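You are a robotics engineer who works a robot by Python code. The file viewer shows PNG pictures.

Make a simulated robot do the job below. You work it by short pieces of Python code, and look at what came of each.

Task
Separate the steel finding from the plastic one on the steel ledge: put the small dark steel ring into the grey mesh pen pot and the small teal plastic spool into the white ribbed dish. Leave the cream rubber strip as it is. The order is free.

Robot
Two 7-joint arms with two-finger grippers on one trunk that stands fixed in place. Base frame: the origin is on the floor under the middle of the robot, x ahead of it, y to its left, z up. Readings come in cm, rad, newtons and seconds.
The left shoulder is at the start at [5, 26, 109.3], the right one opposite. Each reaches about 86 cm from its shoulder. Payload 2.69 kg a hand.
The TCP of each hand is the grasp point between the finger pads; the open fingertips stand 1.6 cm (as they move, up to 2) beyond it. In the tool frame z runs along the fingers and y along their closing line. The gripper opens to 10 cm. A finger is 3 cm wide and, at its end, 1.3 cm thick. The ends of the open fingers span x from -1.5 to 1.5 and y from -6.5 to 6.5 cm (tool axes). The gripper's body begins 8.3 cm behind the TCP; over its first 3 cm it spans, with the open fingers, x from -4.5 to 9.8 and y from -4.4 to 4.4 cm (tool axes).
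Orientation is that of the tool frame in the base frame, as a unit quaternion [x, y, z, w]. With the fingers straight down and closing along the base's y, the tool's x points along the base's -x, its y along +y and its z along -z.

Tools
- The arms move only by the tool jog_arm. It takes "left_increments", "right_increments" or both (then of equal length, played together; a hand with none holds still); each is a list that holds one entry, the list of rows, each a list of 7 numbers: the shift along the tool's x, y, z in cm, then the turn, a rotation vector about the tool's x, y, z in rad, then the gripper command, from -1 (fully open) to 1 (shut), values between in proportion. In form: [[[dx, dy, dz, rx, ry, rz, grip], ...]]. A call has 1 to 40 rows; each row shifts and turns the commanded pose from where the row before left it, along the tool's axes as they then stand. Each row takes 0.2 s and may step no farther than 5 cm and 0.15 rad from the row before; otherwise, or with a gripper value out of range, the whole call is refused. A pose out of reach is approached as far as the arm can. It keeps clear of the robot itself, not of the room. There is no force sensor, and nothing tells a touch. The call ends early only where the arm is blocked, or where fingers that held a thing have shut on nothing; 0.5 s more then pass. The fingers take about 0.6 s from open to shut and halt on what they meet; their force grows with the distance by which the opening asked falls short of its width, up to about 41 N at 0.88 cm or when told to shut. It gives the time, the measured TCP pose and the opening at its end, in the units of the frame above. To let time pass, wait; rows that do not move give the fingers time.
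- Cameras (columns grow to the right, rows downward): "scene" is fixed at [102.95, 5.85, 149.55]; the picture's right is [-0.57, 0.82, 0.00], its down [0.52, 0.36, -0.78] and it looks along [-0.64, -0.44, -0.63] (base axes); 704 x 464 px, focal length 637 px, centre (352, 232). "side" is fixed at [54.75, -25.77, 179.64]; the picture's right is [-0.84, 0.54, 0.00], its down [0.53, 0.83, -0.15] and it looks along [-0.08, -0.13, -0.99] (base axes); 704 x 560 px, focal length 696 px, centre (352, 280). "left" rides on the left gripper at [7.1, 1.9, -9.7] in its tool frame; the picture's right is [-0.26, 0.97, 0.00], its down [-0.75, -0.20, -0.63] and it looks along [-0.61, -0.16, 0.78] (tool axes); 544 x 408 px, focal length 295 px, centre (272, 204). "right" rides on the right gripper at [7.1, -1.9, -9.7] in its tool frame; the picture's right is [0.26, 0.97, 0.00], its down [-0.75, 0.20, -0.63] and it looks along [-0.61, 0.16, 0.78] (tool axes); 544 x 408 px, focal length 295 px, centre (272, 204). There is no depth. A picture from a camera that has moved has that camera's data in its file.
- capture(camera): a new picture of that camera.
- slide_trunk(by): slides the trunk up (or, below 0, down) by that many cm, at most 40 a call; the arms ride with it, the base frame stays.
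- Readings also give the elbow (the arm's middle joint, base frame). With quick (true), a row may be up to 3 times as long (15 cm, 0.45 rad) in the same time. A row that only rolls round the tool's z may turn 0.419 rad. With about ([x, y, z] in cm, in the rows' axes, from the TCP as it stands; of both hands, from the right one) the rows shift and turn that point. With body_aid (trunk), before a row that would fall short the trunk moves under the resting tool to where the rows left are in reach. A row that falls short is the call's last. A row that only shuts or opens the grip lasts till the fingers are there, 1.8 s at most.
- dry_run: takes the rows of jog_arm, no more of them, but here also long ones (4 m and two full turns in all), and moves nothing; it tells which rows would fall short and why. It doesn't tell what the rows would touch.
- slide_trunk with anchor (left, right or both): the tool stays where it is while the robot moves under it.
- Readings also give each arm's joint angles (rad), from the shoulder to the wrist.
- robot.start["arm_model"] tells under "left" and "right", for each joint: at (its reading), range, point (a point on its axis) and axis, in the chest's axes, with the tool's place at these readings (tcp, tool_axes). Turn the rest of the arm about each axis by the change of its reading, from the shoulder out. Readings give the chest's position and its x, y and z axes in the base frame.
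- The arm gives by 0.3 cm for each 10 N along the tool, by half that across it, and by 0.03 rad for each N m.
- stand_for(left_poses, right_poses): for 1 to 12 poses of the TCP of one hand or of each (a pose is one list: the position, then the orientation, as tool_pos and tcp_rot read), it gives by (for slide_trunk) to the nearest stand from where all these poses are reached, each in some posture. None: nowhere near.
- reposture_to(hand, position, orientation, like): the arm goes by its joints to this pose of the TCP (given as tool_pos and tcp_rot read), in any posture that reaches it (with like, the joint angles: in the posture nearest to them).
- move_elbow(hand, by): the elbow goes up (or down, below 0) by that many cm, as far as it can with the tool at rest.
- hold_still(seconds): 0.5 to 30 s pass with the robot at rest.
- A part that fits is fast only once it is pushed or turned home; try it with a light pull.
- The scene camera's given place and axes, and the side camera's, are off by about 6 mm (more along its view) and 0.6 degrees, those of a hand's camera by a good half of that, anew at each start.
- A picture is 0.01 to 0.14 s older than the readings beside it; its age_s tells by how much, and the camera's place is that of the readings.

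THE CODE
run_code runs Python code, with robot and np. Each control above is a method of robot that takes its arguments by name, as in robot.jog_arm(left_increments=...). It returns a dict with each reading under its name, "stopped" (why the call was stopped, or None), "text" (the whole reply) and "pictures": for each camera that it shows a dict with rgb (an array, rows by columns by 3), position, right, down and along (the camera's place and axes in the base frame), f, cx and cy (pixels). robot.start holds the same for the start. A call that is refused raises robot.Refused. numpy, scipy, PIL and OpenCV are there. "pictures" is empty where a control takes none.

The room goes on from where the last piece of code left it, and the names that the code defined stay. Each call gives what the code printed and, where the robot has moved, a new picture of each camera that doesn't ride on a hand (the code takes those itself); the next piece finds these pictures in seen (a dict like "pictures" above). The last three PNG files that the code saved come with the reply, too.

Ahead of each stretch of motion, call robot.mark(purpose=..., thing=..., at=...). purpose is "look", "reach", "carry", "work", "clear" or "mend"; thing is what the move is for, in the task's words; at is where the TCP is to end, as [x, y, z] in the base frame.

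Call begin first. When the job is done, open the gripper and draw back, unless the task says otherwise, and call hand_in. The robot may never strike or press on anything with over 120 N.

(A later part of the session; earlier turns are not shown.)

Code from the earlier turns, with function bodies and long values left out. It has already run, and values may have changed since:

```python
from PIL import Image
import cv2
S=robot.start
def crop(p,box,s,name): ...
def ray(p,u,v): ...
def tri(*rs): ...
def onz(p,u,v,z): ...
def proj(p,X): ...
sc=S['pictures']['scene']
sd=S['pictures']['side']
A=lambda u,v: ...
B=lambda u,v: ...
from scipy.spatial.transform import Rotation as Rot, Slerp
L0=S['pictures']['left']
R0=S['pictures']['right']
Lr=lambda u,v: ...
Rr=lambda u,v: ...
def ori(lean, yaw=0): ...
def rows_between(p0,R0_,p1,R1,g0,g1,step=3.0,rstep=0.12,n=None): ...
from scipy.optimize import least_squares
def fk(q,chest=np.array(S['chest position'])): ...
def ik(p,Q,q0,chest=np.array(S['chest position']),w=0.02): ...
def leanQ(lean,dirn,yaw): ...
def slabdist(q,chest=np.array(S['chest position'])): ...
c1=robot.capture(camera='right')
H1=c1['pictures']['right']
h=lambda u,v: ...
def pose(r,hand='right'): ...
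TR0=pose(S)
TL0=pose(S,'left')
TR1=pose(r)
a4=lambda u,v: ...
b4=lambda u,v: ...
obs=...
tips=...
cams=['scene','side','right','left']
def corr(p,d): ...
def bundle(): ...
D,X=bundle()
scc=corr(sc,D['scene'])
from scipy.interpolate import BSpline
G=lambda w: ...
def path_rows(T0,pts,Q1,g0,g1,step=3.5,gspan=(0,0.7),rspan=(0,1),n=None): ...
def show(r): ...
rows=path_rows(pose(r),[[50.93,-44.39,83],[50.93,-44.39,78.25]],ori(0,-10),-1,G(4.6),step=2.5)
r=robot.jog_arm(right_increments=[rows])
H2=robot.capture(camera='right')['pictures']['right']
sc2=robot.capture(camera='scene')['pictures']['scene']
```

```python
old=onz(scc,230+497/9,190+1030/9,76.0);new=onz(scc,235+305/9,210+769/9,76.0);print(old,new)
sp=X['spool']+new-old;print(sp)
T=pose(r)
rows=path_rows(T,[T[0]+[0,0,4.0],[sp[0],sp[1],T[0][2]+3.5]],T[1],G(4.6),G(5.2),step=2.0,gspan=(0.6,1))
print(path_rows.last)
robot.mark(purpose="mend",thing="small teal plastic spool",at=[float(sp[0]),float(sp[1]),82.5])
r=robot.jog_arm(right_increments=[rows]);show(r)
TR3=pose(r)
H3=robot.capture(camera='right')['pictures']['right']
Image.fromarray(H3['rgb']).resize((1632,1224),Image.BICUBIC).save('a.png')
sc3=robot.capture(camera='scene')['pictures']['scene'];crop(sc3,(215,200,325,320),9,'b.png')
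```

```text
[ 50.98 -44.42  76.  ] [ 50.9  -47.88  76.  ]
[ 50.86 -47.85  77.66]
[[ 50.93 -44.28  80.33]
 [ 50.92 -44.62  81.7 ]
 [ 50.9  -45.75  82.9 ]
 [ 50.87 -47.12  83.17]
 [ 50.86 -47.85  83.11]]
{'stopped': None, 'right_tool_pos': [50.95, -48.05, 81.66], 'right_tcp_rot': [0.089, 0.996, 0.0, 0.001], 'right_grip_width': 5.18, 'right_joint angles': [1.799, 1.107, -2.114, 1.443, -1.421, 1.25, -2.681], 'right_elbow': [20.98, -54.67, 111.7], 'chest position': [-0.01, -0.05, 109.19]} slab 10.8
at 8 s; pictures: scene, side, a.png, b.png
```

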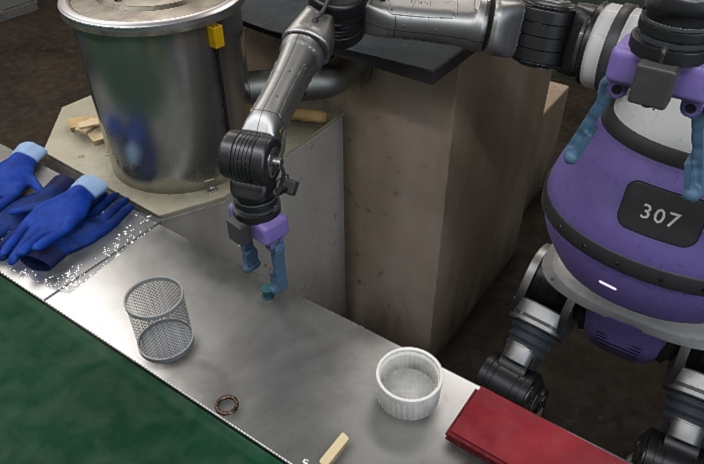

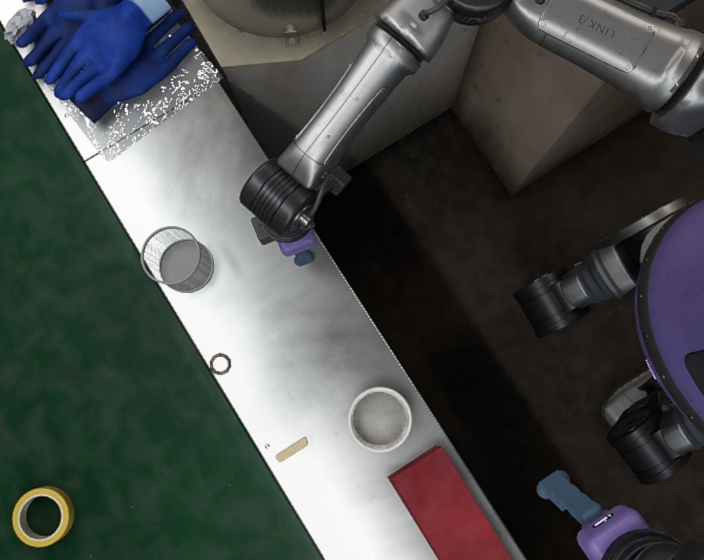

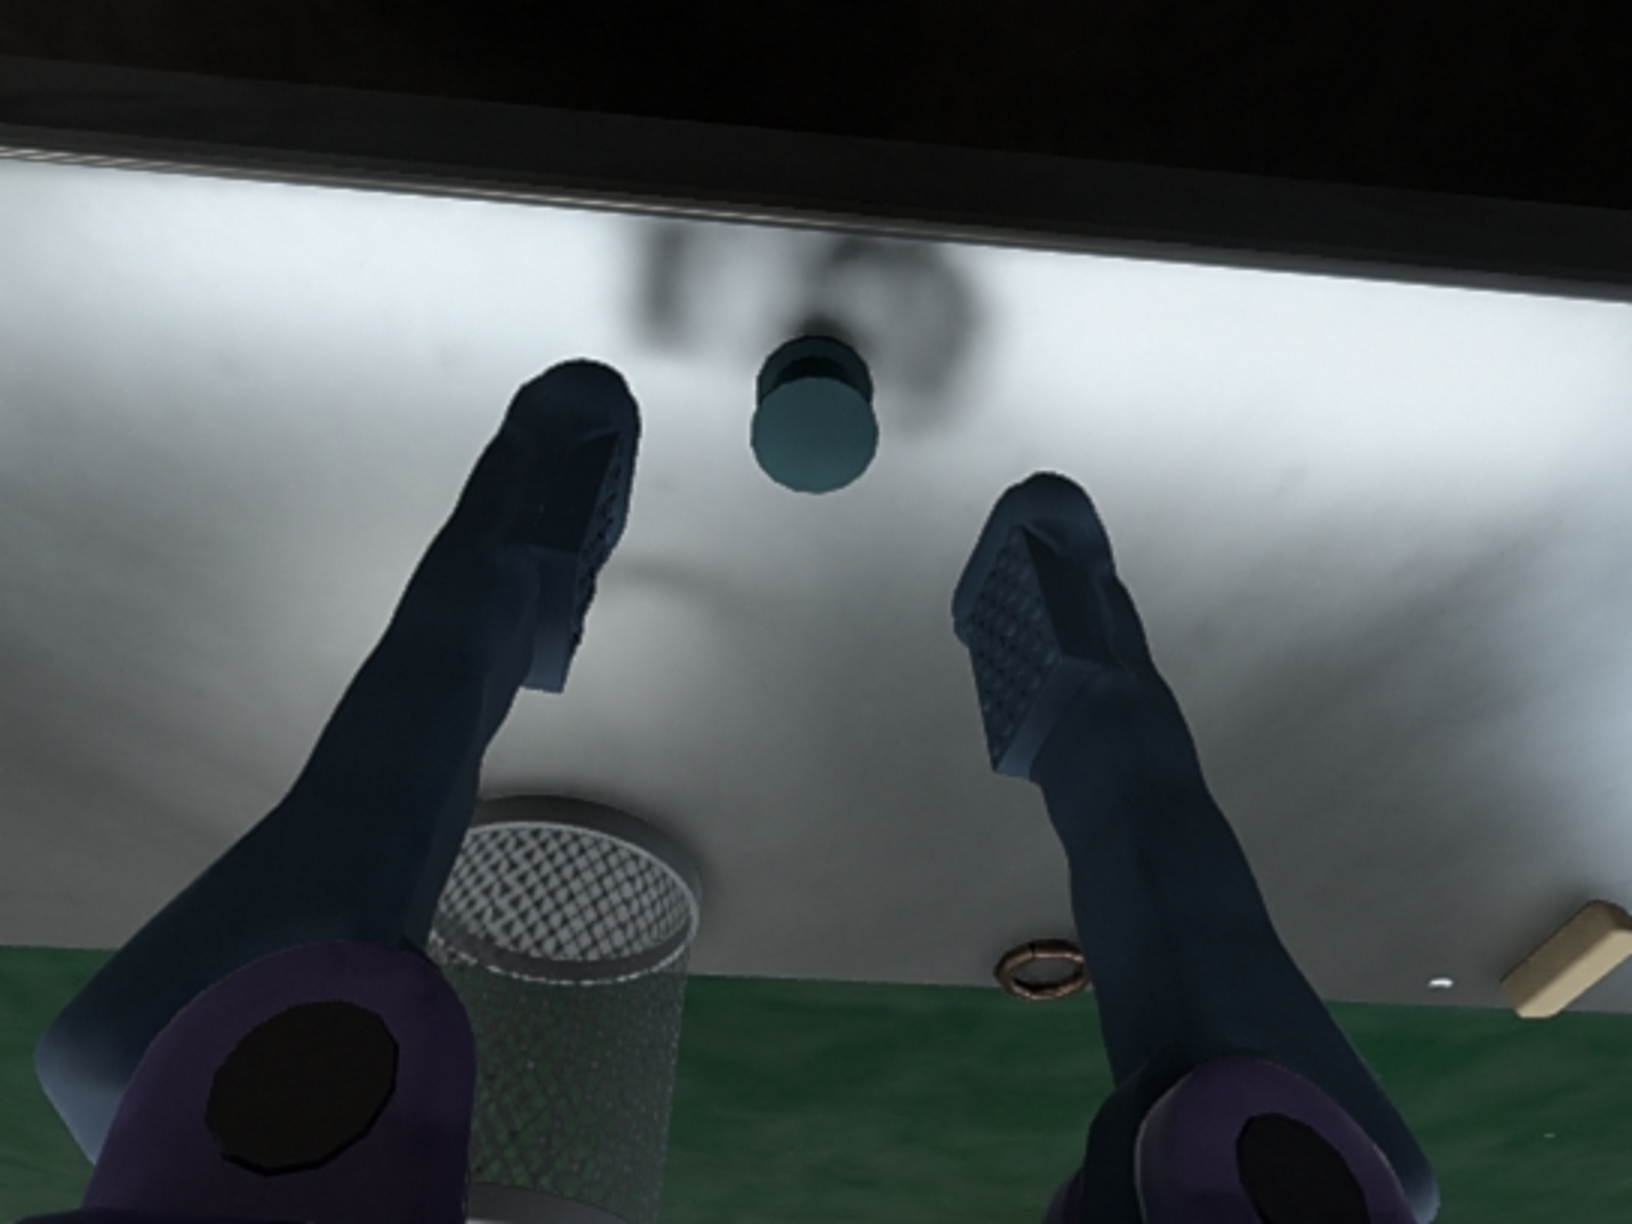

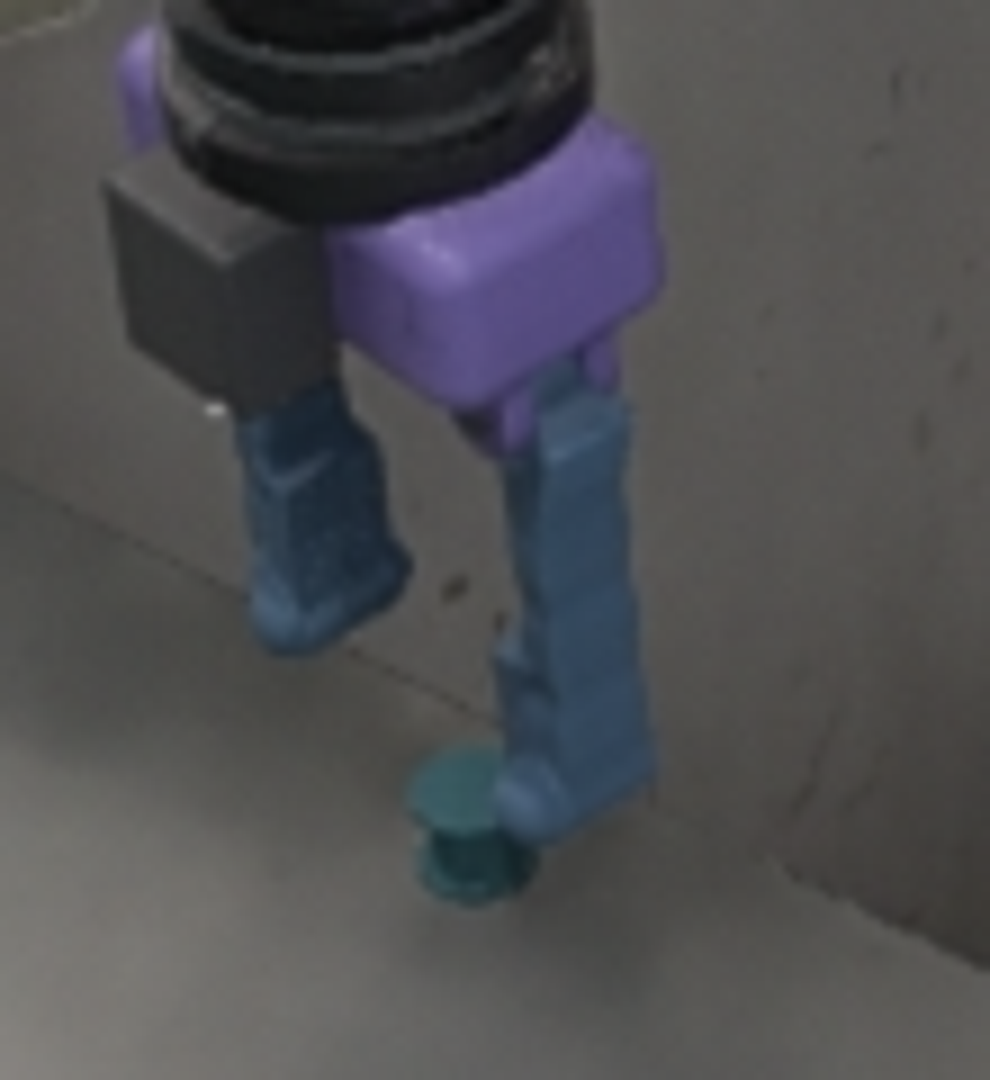

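```python
obs+=[('right',H3,'spool2',(814.5/3,435/3)),('scene',sc,'spool2',(215+469/9,200+790/9)),('right',H3,'ring',(1044/3,969/3)),('right',H2,'ring',(941/3,1023/3)),('right',H3,'potb',(562/3,900/3))]
D,X=bundle()
sp=X['spool2']
tgt=[float(sp[0]),float(sp[1]),78.25]
rows=path_rows(pose(r),[[sp[0],sp[1],80.5],tgt],ori(0,-10),G(5.2),G(4.6),step=1.6)
robot.mark(purpose="reach",thing="small teal plastic spool",at=tgt)
r=robot.jog_arm(right_increments=[rows]);show(r)
TR4=pose(r)
H4=robot.capture(camera='right')['pictures']['right']
Image.fromarray(H4['rgb']).resize((1632,1224),Image.BICUBIC).save('a.png')
sc4=robot.capture(camera='scene')['pictures']['scene'];crop(sc4,(215,210,325,330),9,'b.png')
```

```text
scene [-0.59  0.41  0.88] [-0.17 -0.33  0.27]
side [-0.04  0.05 -0.17] [-0.27 -0.31 -0.06]
right [0.1  0.06 0.24] [-0.02  0.16 -0.02]
left [-0.53  0.16 -0.17] [-0.06 -0.29 -0.09]
tip [0.82 5.78 0.84] rms 0.6184250177571845 max 2.118053131756903 53
dish [ 54.67 -19.6   80.32] [0.08 0.06 0.2 ]
pot [ 66.99 -54.09  85.4 ] [0.07 0.08 0.18]
potb [ 66.98 -54.05  76.58] [0.07 0.07 0.17]
ring [ 70.22 -38.81  76.19] [0.07 0.06 0.17]
spool [ 50.93 -44.39  77.65] [0.06 0.06 0.19]
spool2 [ 50.9  -47.99  77.65] [0.06 0.06 0.18]
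strip [ 65.36 -22.55  77.04] [0.08 0.06 0.18]
tape [102.59 -33.84  77.61] [0.16 0.1  0.24]
{'stopped': None, 'right_tool_pos': [50.75, -47.89, 78.32], 'right_tcp_rot': [0.085, 0.996, -0.001, -0.001], 'right_grip_width': 4.56, 'right_joint angles': [1.724, 1.087, -2.119, 1.422, -1.431, 1.18, -2.686], 'right_elbow': [21.92, -54.26, 110.73], 'chest position': [-0.01, -0.04, 109.19]} slab 10.5
at 9 s; pictures: scene, side, a.png, b.png
```

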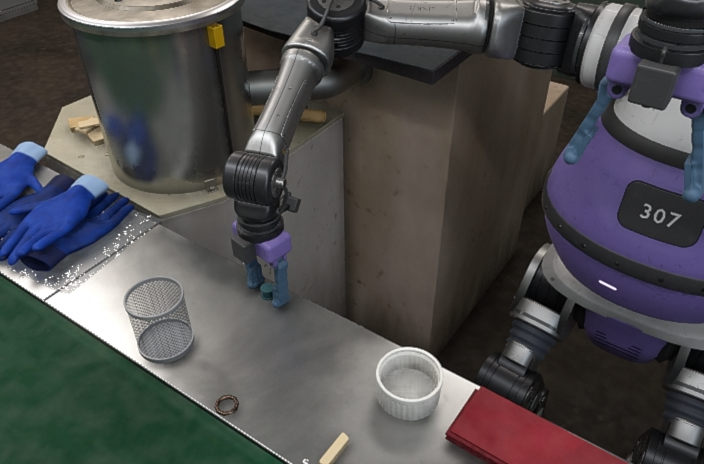

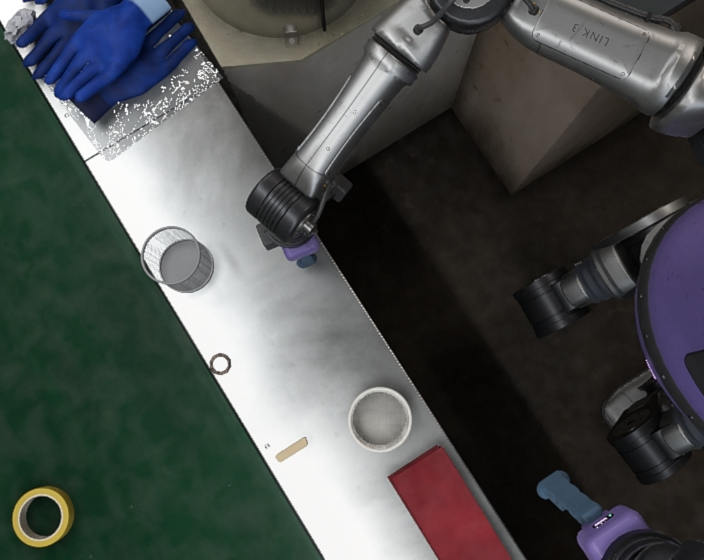

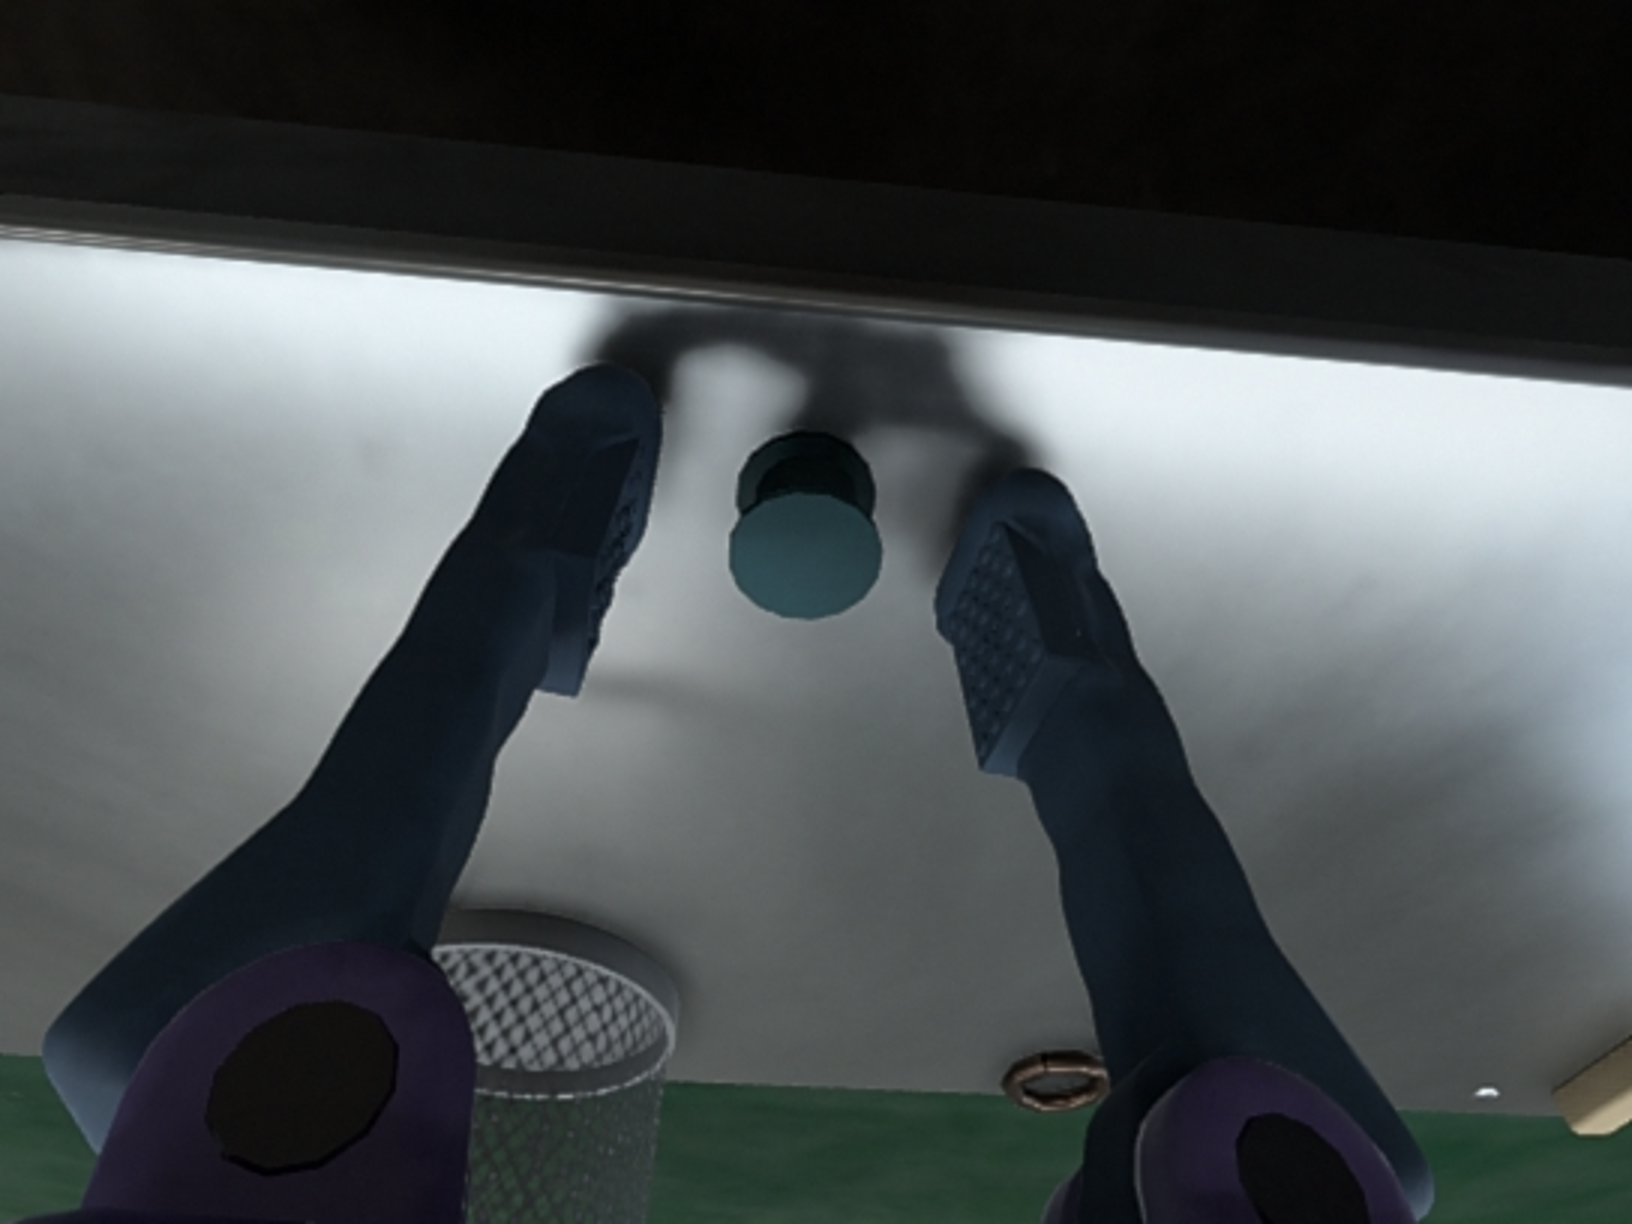

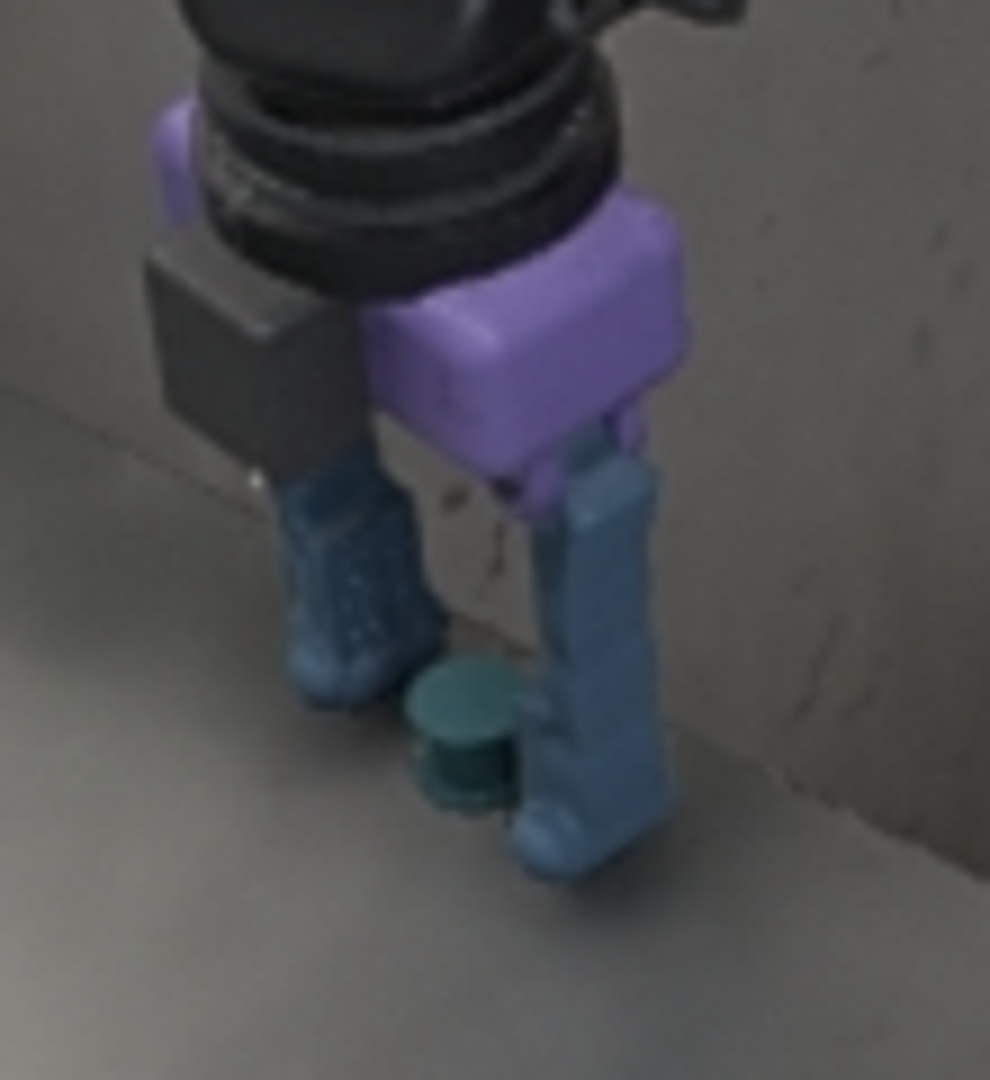

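```python
obs+=[('right',H4,'spool2',(805.5/3,555.5/3)),('right',H4,'ring',(1058/3,1080/3))]
robot.mark(purpose="reach",thing="small teal plastic spool",at=tgt)
r=robot.jog_arm(right_increments=[[[0,0,0,0,0,0,G(1.35)]]]);show(r)
H5=robot.capture(camera='right')['pictures']['right']
crop(H5,(150,90,400,300),5,'a.png')
```

```text
{'stopped': None, 'right_tool_pos': [50.75, -47.89, 78.33], 'right_tcp_rot': [0.084, 0.996, -0.001, -0.001], 'right_grip_width': 1.69, 'right_joint angles': [1.726, 1.087, -2.119, 1.422, -1.431, 1.18, -2.686], 'right_elbow': [21.92, -54.26, 110.73], 'chest position': [-0.01, -0.04, 109.19]} slab 10.5
at 10 s; pictures: scene, side, a.png
```

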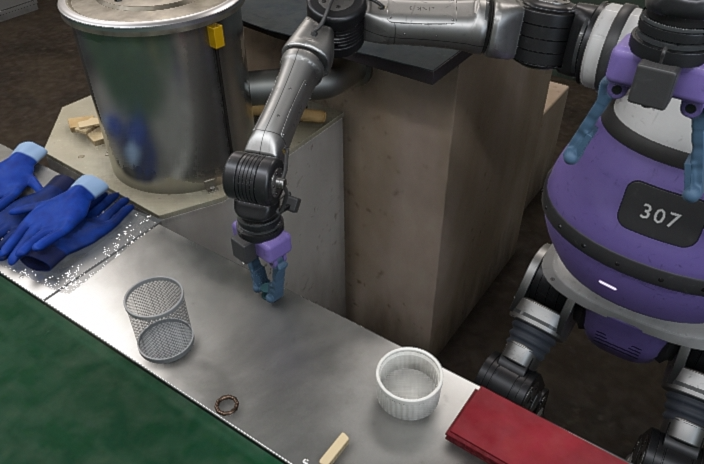

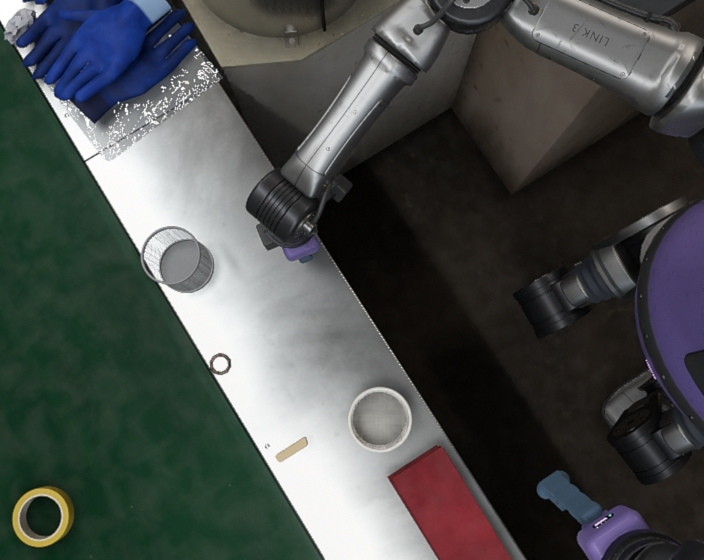

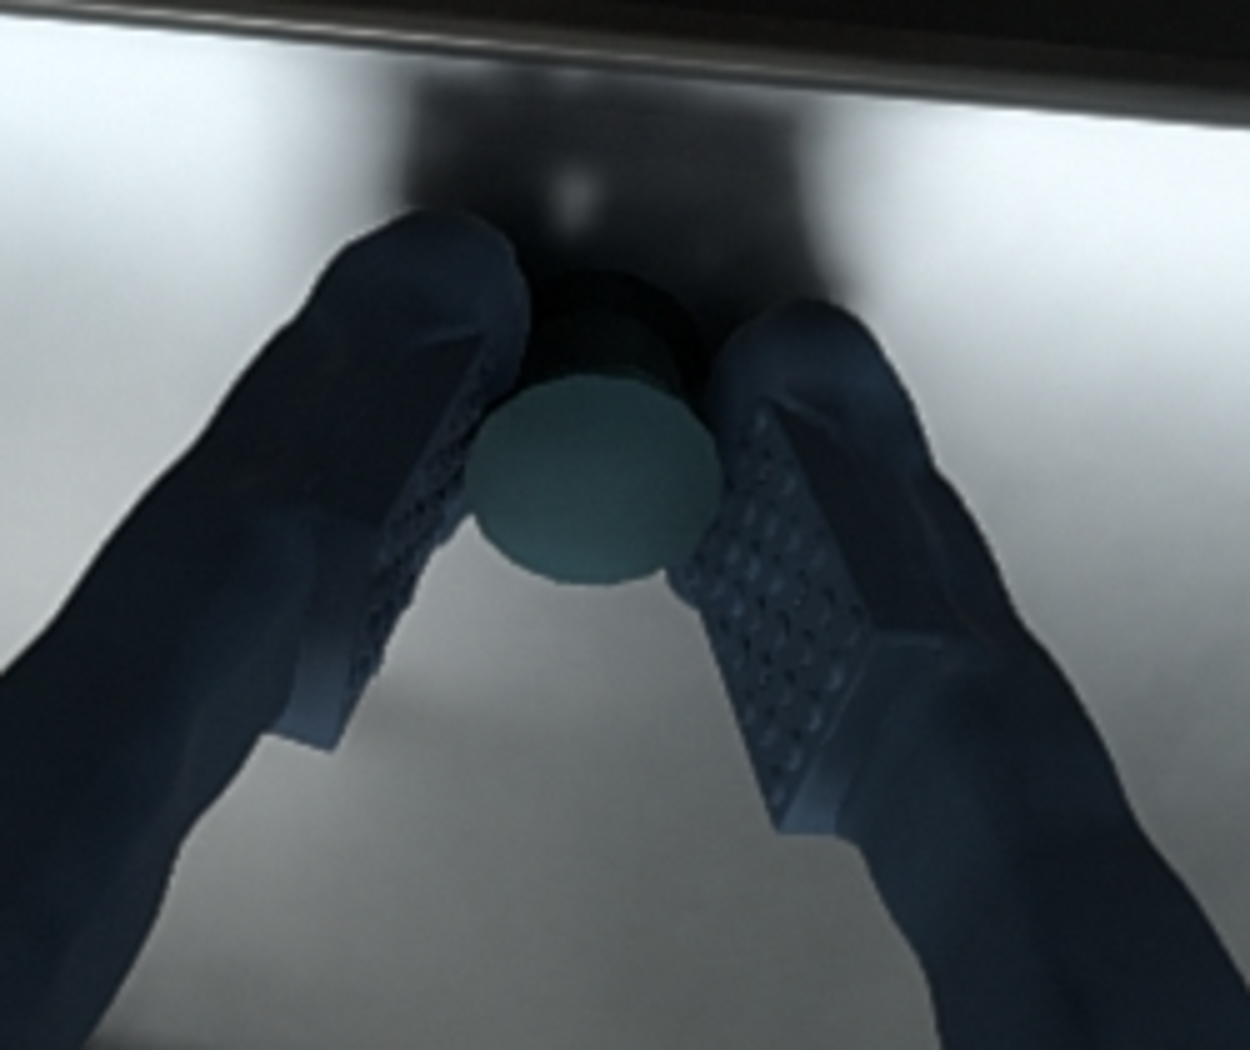

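```python
T=pose(r);d=X['dish']
gs=G(1.35)
rows=path_rows(T,[T[0]+[0,0,8],[d[0]-0.1,d[1],88.5],[d[0]-0.1,d[1],84]],ori(0,-10),gs,gs,step=4)
print(path_rows.last);t=robot.dry_run(right_increments=[rows])['text'];print(t)
if t.startswith('every'):
    robot.mark(purpose="carry",thing="small teal plastic spool",at=[float(d[0]-0.1),float(d[1]),79.0])
    r=robot.jog_arm(right_increments=[rows]);show(r)
    TR6=pose(r)
    H6=robot.capture(camera='right')['pictures']['right']
    Image.fromarray(H6['rgb']).resize((1632,1224),Image.BICUBIC).save('a.png')
    sc6=robot.capture(camera='scene')['pictures']['scene'];crop(sc6,(355,300,465,430),9,'b.png')
```

```text
[[ 50.76 -47.83  79.37]
 [ 50.82 -47.39  81.09]
 [ 50.99 -46.11  83.14]
 [ 51.31 -43.75  84.96]
 [ 51.73 -40.6   86.25]
 [ 52.22 -37.02  87.04]
 [ 52.72 -33.28  87.45]
 [ 53.22 -29.62  87.62]
 [ 53.68 -26.21  87.54]
 [ 54.08 -23.26  87.13]
 [ 54.38 -21.01  86.28]
 [ 54.55 -19.81  85.01]
 [ 54.57 -19.6   84.  ]]
every row is in reach
{'stopped': None, 'right_tool_pos': [54.8, -19.79, 83.98], 'right_tcp_rot': [0.089, 0.996, 0.003, 0.002], 'right_grip_width': 1.69, 'right_joint angles': [1.772, 0.56, -2.018, 1.499, -1.365, 1.244, -2.094], 'right_elbow': [33.22, -41.84, 114.17], 'chest position': [-0.01, -0.06, 109.36]} slab 16.0
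at 13 s; pictures: scene, side, a.png, b.png
```

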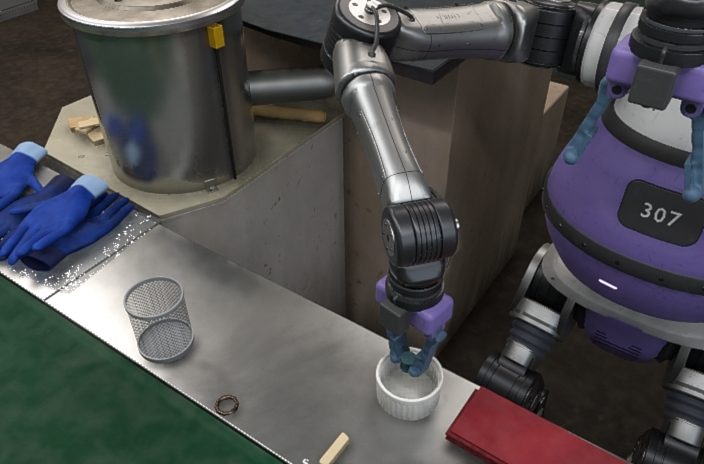

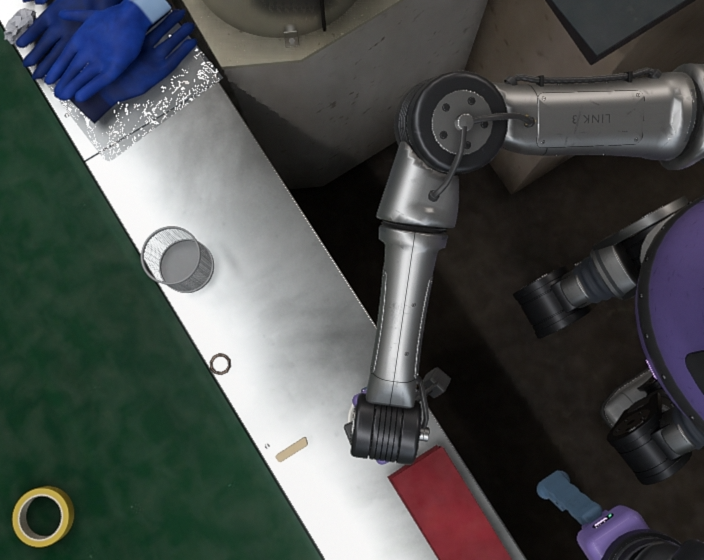

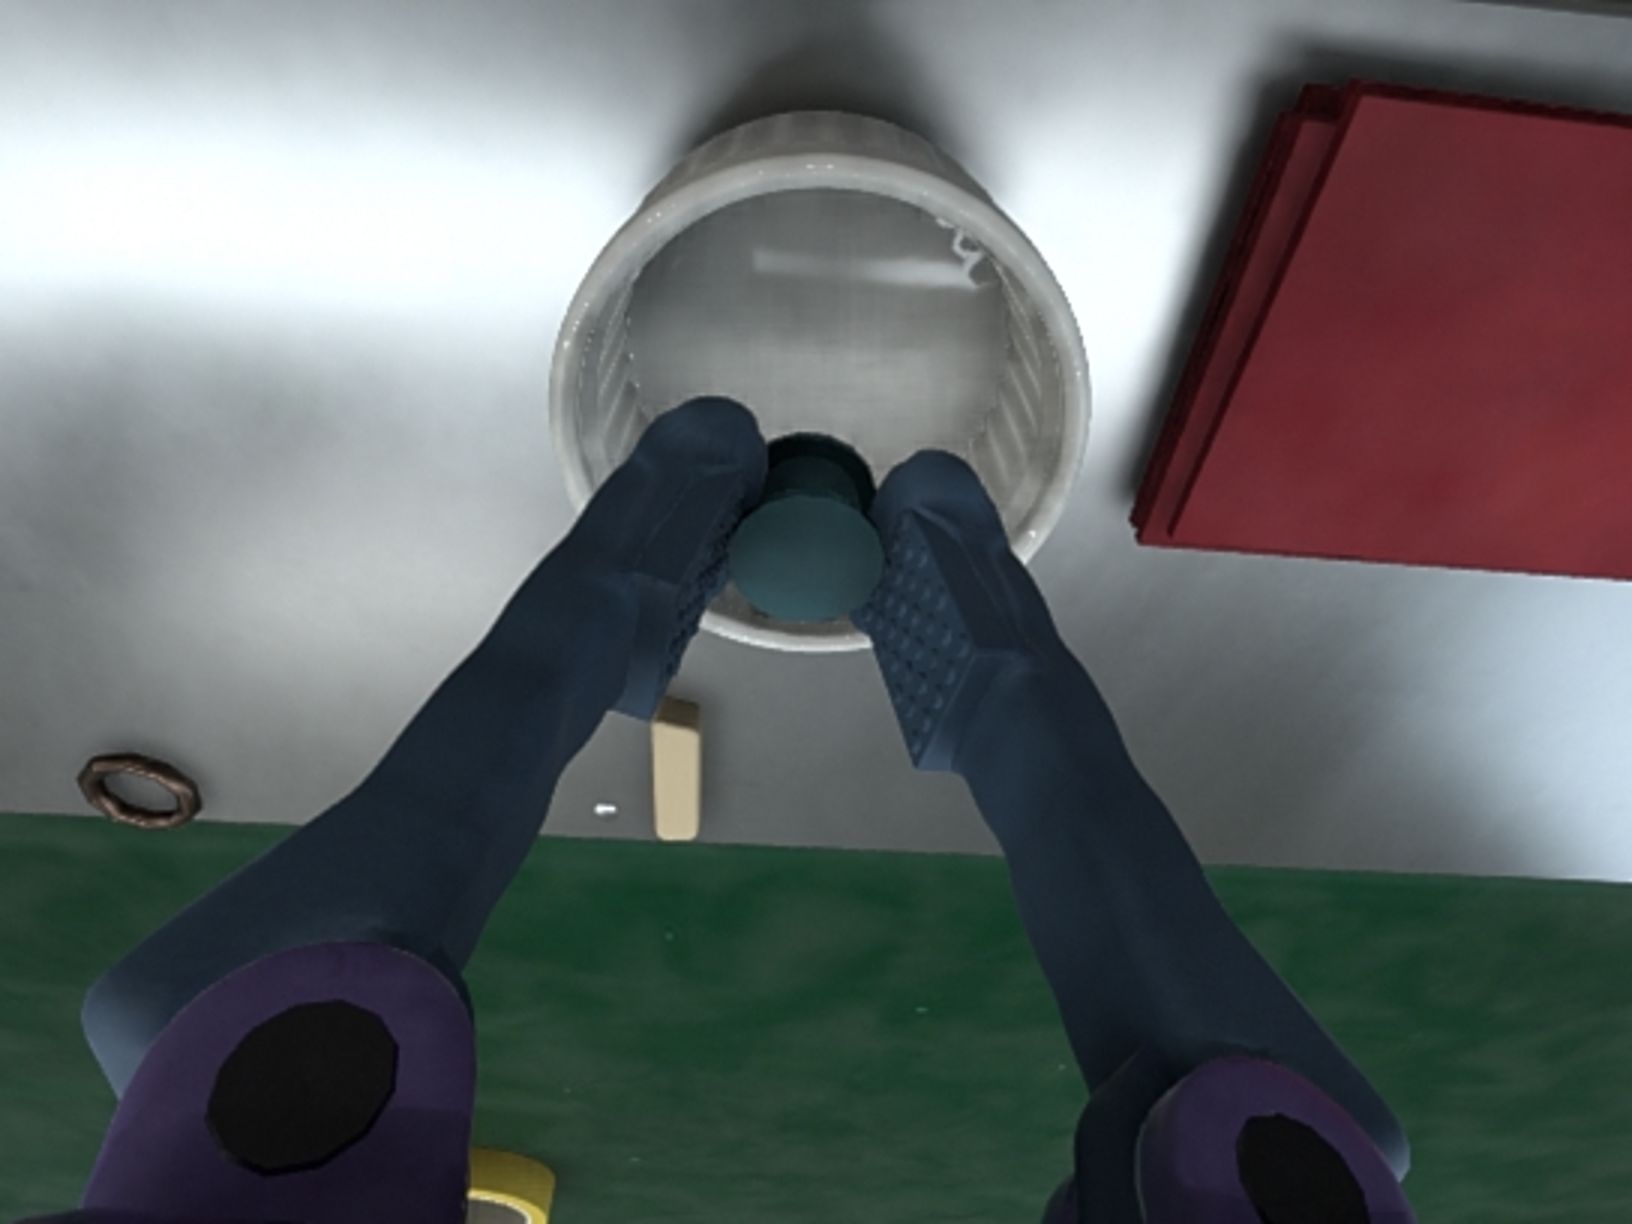

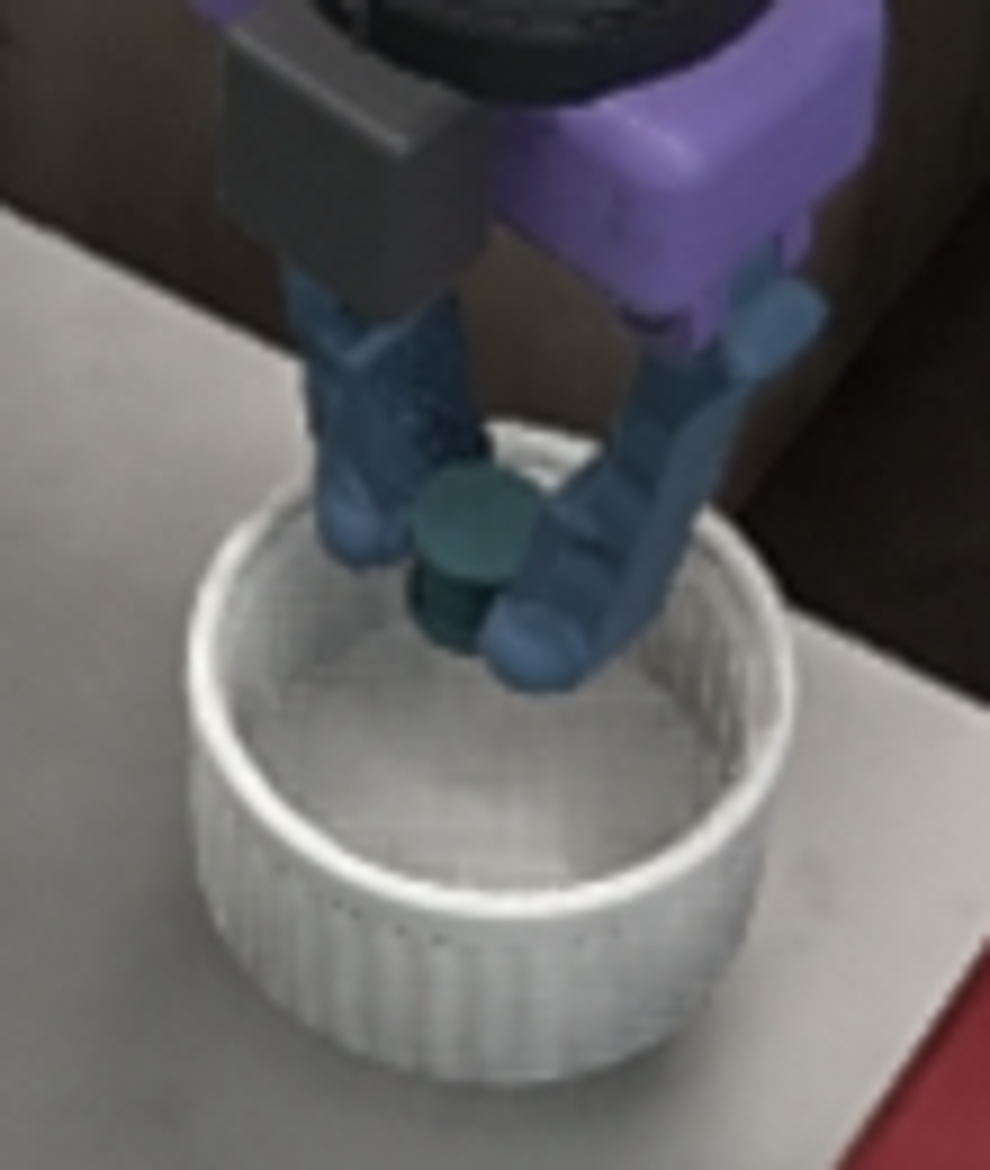

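```python
obs+=[('right',H6,'ring',(139/3,792/3))]
D,X=bundle()
scc=corr(sc,D['scene']);sdc=corr(sd,D['side']);h6=corr(H6,D['right'])
def circ(P):
    P=np.array(P)[:,:2];A_=np.c_[2*P,np.ones(len(P))];s=np.linalg.lstsq(A_,(P**2).sum(1),rcond=None)[0]
    return s[:2],round(float(np.sqrt(s[2]+s[0]**2+s[1]**2)),2)
print('rim',circ([onz(h6,u/3,v/3,80.3) for u,v in [(549,390),(820,151),(1091,400),(810,651),(640,213),(1030,555)]]))
print('rim inner',circ([onz(h6,u/3,v/3,80.3) for u,v in [(581,390),(820,188),(1061,400),(820,635)]]))
for z in (76.2,76.5,76.8,77.1):
    c,rad=circ([onz(h6,u/3,v/3,z) for u,v in [(628,320),(632,375),(650,425),(1008,330),(998,400),(968,448)]])
    print(z,c,rad,[round(float(np.linalg.norm(onz(scc,*a4(u,v),z)[:2]-X['dish'][:2])),2) for u,v in [(1235,472),(1170,487),(1300,490)]])
```

```text
scene [-0.59  0.37  0.93] [-0.19 -0.32  0.29]
side [-0.06  0.02 -0.15] [-0.29 -0.29 -0.04]
right [0.07 0.07 0.24] [-0.    0.24  0.1 ]
left [-0.54  0.15 -0.16] [-0.06 -0.3  -0.08]
tip [0.81 5.78 0.85] rms 0.685034382388651 max 2.141924330174439 56
dish [ 54.67 -19.6   80.33] [0.07 0.06 0.19]
pot [ 66.96 -54.09  85.39] [0.07 0.08 0.18]
potb [ 66.96 -54.04  76.57] [0.07 0.07 0.17]
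ring [ 70.18 -38.83  76.2 ] [0.06 0.06 0.17]
spool [ 50.92 -44.37  77.66] [0.06 0.06 0.18]
spool2 [ 50.87 -47.98  77.58] [0.06 0.05 0.17]
strip [ 65.35 -22.55  77.08] [0.07 0.06 0.18]
tape [102.57 -33.86  77.6 ] [0.15 0.1  0.24]
rim (array([ 54.86, -19.69]), 4.56)
rim inner (array([ 54.9 , -19.66]), 4.09)
76.2 [ 55.07 -19.63] 3.92 [4.3, 4.13, 4.36]
76.5 [ 54.94 -19.64] 3.85 [4.06, 3.93, 4.14]
76.8 [ 54.82 -19.66] 3.78 [3.82, 3.74, 3.94]
77.1 [ 54.69 -19.67] 3.72 [3.58, 3.56, 3.73]
at 13 s; pictures: none, as the robot has not moved
```

```python
T=pose(r)
rows=path_rows(T,[[54.8,-19.67,79.05]],T[1],gs,gs,step=1.6)
robot.mark(purpose="carry",thing="small teal plastic spool",at=[54.8,-19.67,79.05])
r=robot.jog_arm(right_increments=[rows]);show(r)
if r['stopped'] is None and r['right_tool_pos'][2]<79.5:
    robot.mark(purpose="clear",thing="small teal plastic spool",at=[54.8,-19.67,79.05])
    r=robot.jog_arm(right_increments=[[[0,0,0,0,0,0,G(3.0)]]]);show(r)
H7=robot.capture(camera='right')['pictures']['right']
Image.fromarray(H7['rgb']).resize((1088,816),Image.BICUBIC).save('a.png')
T=pose(r)
for lean in (4,5,6,7,8,10):
  for yaw in (-20,-28):
    rows=path_rows(T,[T[0]+[0,0,11],[70.2,-38.8,89]],leanQ(lean,yaw,yaw),G(3),G(5),step=4,rspan=(0.3,1))
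    print(lean,yaw,robot.dry_run(right_increments=[rows])['text'])
```

```text
{'stopped': None, 'right_tool_pos': [54.72, -19.43, 79.05], 'right_tcp_rot': [0.089, 0.996, 0.004, 0.001], 'right_grip_width': 1.69, 'right_joint angles': [1.698, 0.529, -2.065, 1.468, -1.401, 1.154, -2.087], 'right_elbow': [34.49, -41.12, 112.24], 'chest position': [-0.01, -0.07, 109.33]} slab 15.9
{'stopped': None, 'right_tool_pos': [54.73, -19.42, 79.06], 'right_tcp_rot': [0.089, 0.996, 0.003, 0.002], 'right_grip_width': 3.02, 'right_joint angles': [1.698, 0.529, -2.063, 1.468, -1.401, 1.154, -2.087], 'right_elbow': [34.14, -41.11, 112.22], 'chest position': [-0.02, -0.06, 109.33]} slab 15.9
4 -20 every row is in reach
4 -28 every row is in reach
5 -20 every row is in reach
5 -28 every row is in reach
6 -20 every row is in reach
6 -28 every row is in reach
7 -20 every row is in reach
7 -28 every row is in reach
8 -20 every row is in reach
8 -28 every row is in reach
10 -20 every row is in reach
10 -28 every row is in reach
at 15 s; pictures: scene, side, a.png
```

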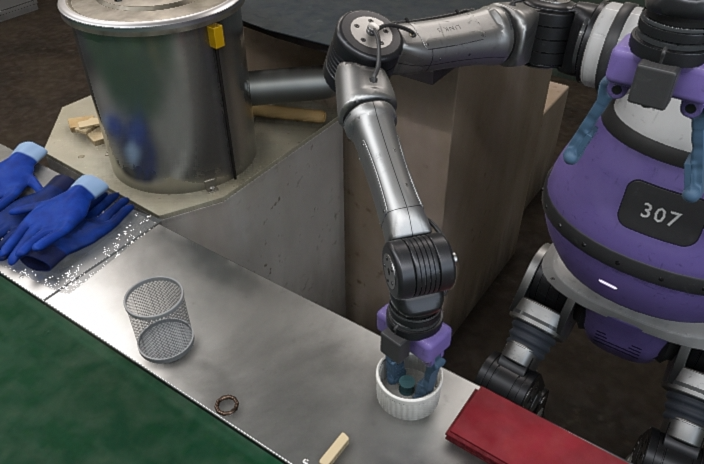

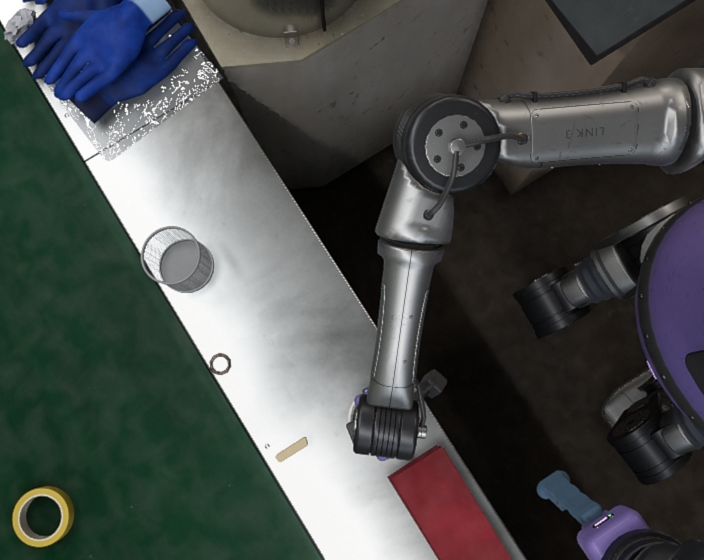

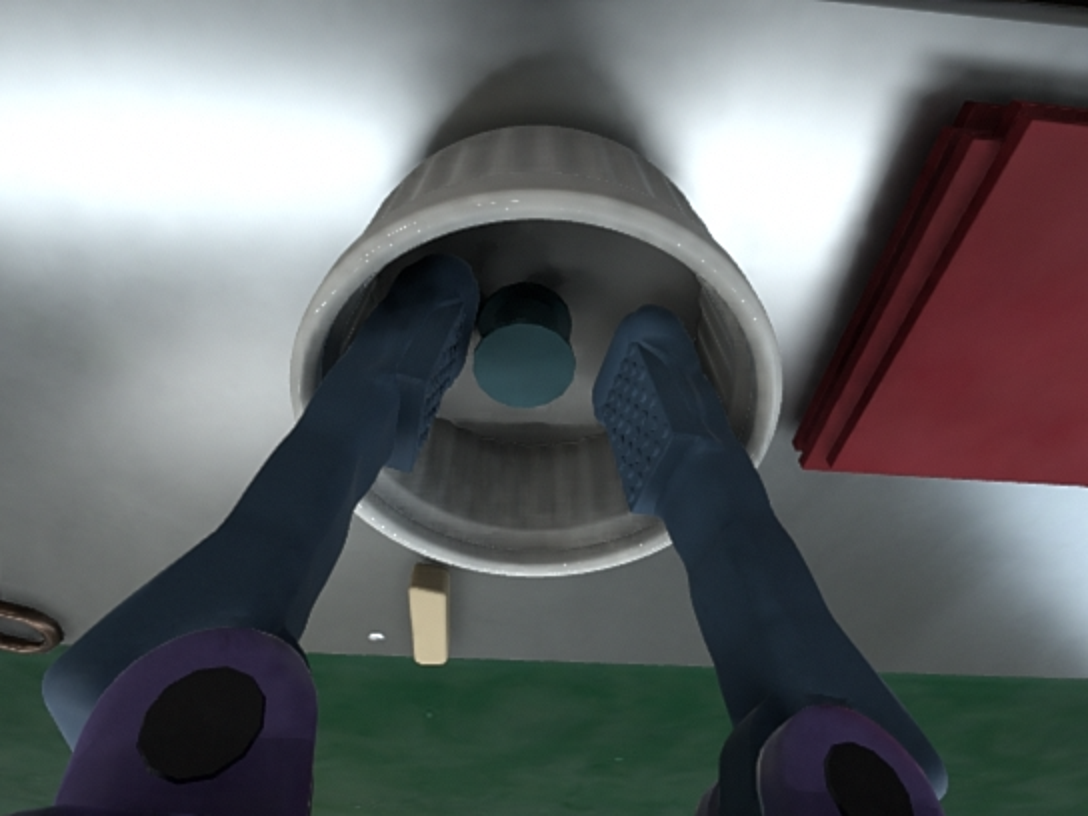

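```python
def rect(p,c,z,half=3.5,n=490):
    xs=np.linspace(half,-half,n);XX,YY=np.meshgrid(c[0]+xs,c[1]+xs,indexing='ij')
    d=np.stack([XX,YY,np.full_like(XX,z)],-1)-p['position'];zz=d@p['along']
    u=p['cx']+p['f']*(d@p['right'])/zz-0.5;v=p['cy']+p['f']*(d@p['down'])/zz-0.5
    im=cv2.remap(p['rgb'],u.astype('f4'),v.astype('f4'),cv2.INTER_CUBIC)
    for k in range(-3,4):
        for l in range(-3,4): cv2.circle(im,(int(n/2+k*n/2/half),int(n/2+l*n/2/half)),1,(255,0,0),-1)
    return im
rg=X['ring']
Image.fromarray(np.vstack([np.hstack([rect(p,rg,76.2) for p in (sdc,scc)]),np.hstack([rect(p,rg,76.2) for p in (h6,corr(H1,D['right']))])])).save('a.png')
print(onz(corr(H7,D['right']),524.5/2,365/2,78.2))
```

```text
[ 54.77 -19.84  78.2 ]
at 15 s; pictures: a.png
```

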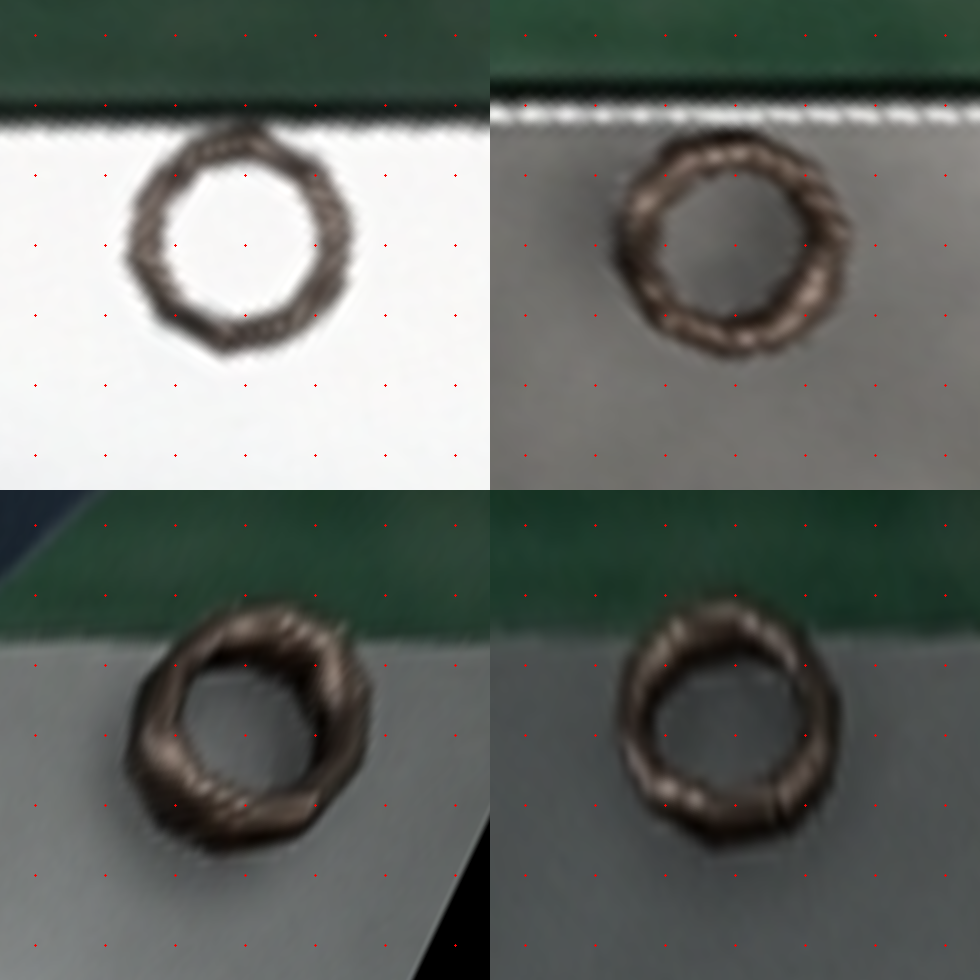

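```python
T=pose(r)
Qr=leanQ(6,-28,-28)
# fingertip centre line ~1.2 cm beyond the TCP; aim it 0.2 cm beyond the ring's middle
aim=np.array([70.18,-38.8,76.62])+0.2*Rot.from_euler('z',-28,degrees=True).apply([1,0,0])
gr=aim-Qr.apply([0,0,1.2]);print(gr)
rows1=path_rows(T,[T[0]+[0,-0.35,0.6],T[0]+[0,-0.35,2.5],T[0]+[0,-0.4,5.2]],T[1],G(3.0),G(3.4),step=2.0,gspan=(0,0.2))
T1=(T[0]+[0,-0.4,5.2],T[1])
rows2=path_rows(T1,[T1[0]+[1,-1,4.5],[gr[0],gr[1],89]],Qr,G(3.4),G(5),step=4.2)
t=robot.dry_run(right_increments=[rows1+rows2])['text'];print(t)
if t.startswith('every'):
    robot.mark(purpose="clear",thing="small teal plastic spool",at=[float(x) for x in T1[0]])
    r=robot.jog_arm(right_increments=[rows1]);show(r)
    robot.mark(purpose="reach",thing="small dark steel ring",at=[float(x) for x in gr])
    r=robot.jog_arm(right_increments=[rows2]);show(r)
    ch=np.array(r['chest position'])-[0,0,7]
    sdist=slabdist(np.array(r['right_joint angles']),ch);print(sdist)
    if r['stopped'] is None and sdist>9:
        r=robot.slide_trunk(by=-7);show(r)
    H8=robot.capture(camera='right')['pictures']['right']
    Image.fromarray(H8['rgb']).resize((1632,1224),Image.BICUBIC).save('a.png')
```

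```text
[ 70.25 -38.84  77.81]
every row is in reach
{'stopped': None, 'right_tool_pos': [54.73, -19.97, 84.46], 'right_tcp_rot': [0.089, 0.996, 0.003, 0.002], 'right_grip_width': 3.4, 'right_joint angles': [1.78, 0.562, -2.021, 1.501, -1.358, 1.246, -2.1], 'right_elbow': [33.32, -41.88, 114.5], 'chest position': [-0.02, -0.07, 109.33]} slab 16.0
{'stopped': None, 'right_tool_pos': [70.17, -39.15, 89.18], 'right_tcp_rot': [0.24, 0.969, -0.012, 0.052], 'right_grip_width': 4.98, 'right_joint angles': [1.655, 0.377, -1.969, 0.412, -1.253, 1.405, -2.646], 'right_elbow': [36.29, -36.49, 110.82], 'chest position': [0.04, -0.06, 109.3]} slab 16.9
14.4
{'stopped': None, 'right_tool_pos': [70.3, -39.09, 82.17], 'right_tcp_rot': [0.239, 0.969, -0.013, 0.052], 'right_grip_width': 4.98, 'right_joint angles': [1.653, 0.372, -1.974, 0.405, -1.246, 1.405, -2.648], 'right_elbow': [36.44, -36.1, 103.89], 'chest position': [-0.03, 0.04, 102.39]} slab 14.6
at 20 s; pictures: scene, side, a.png
```

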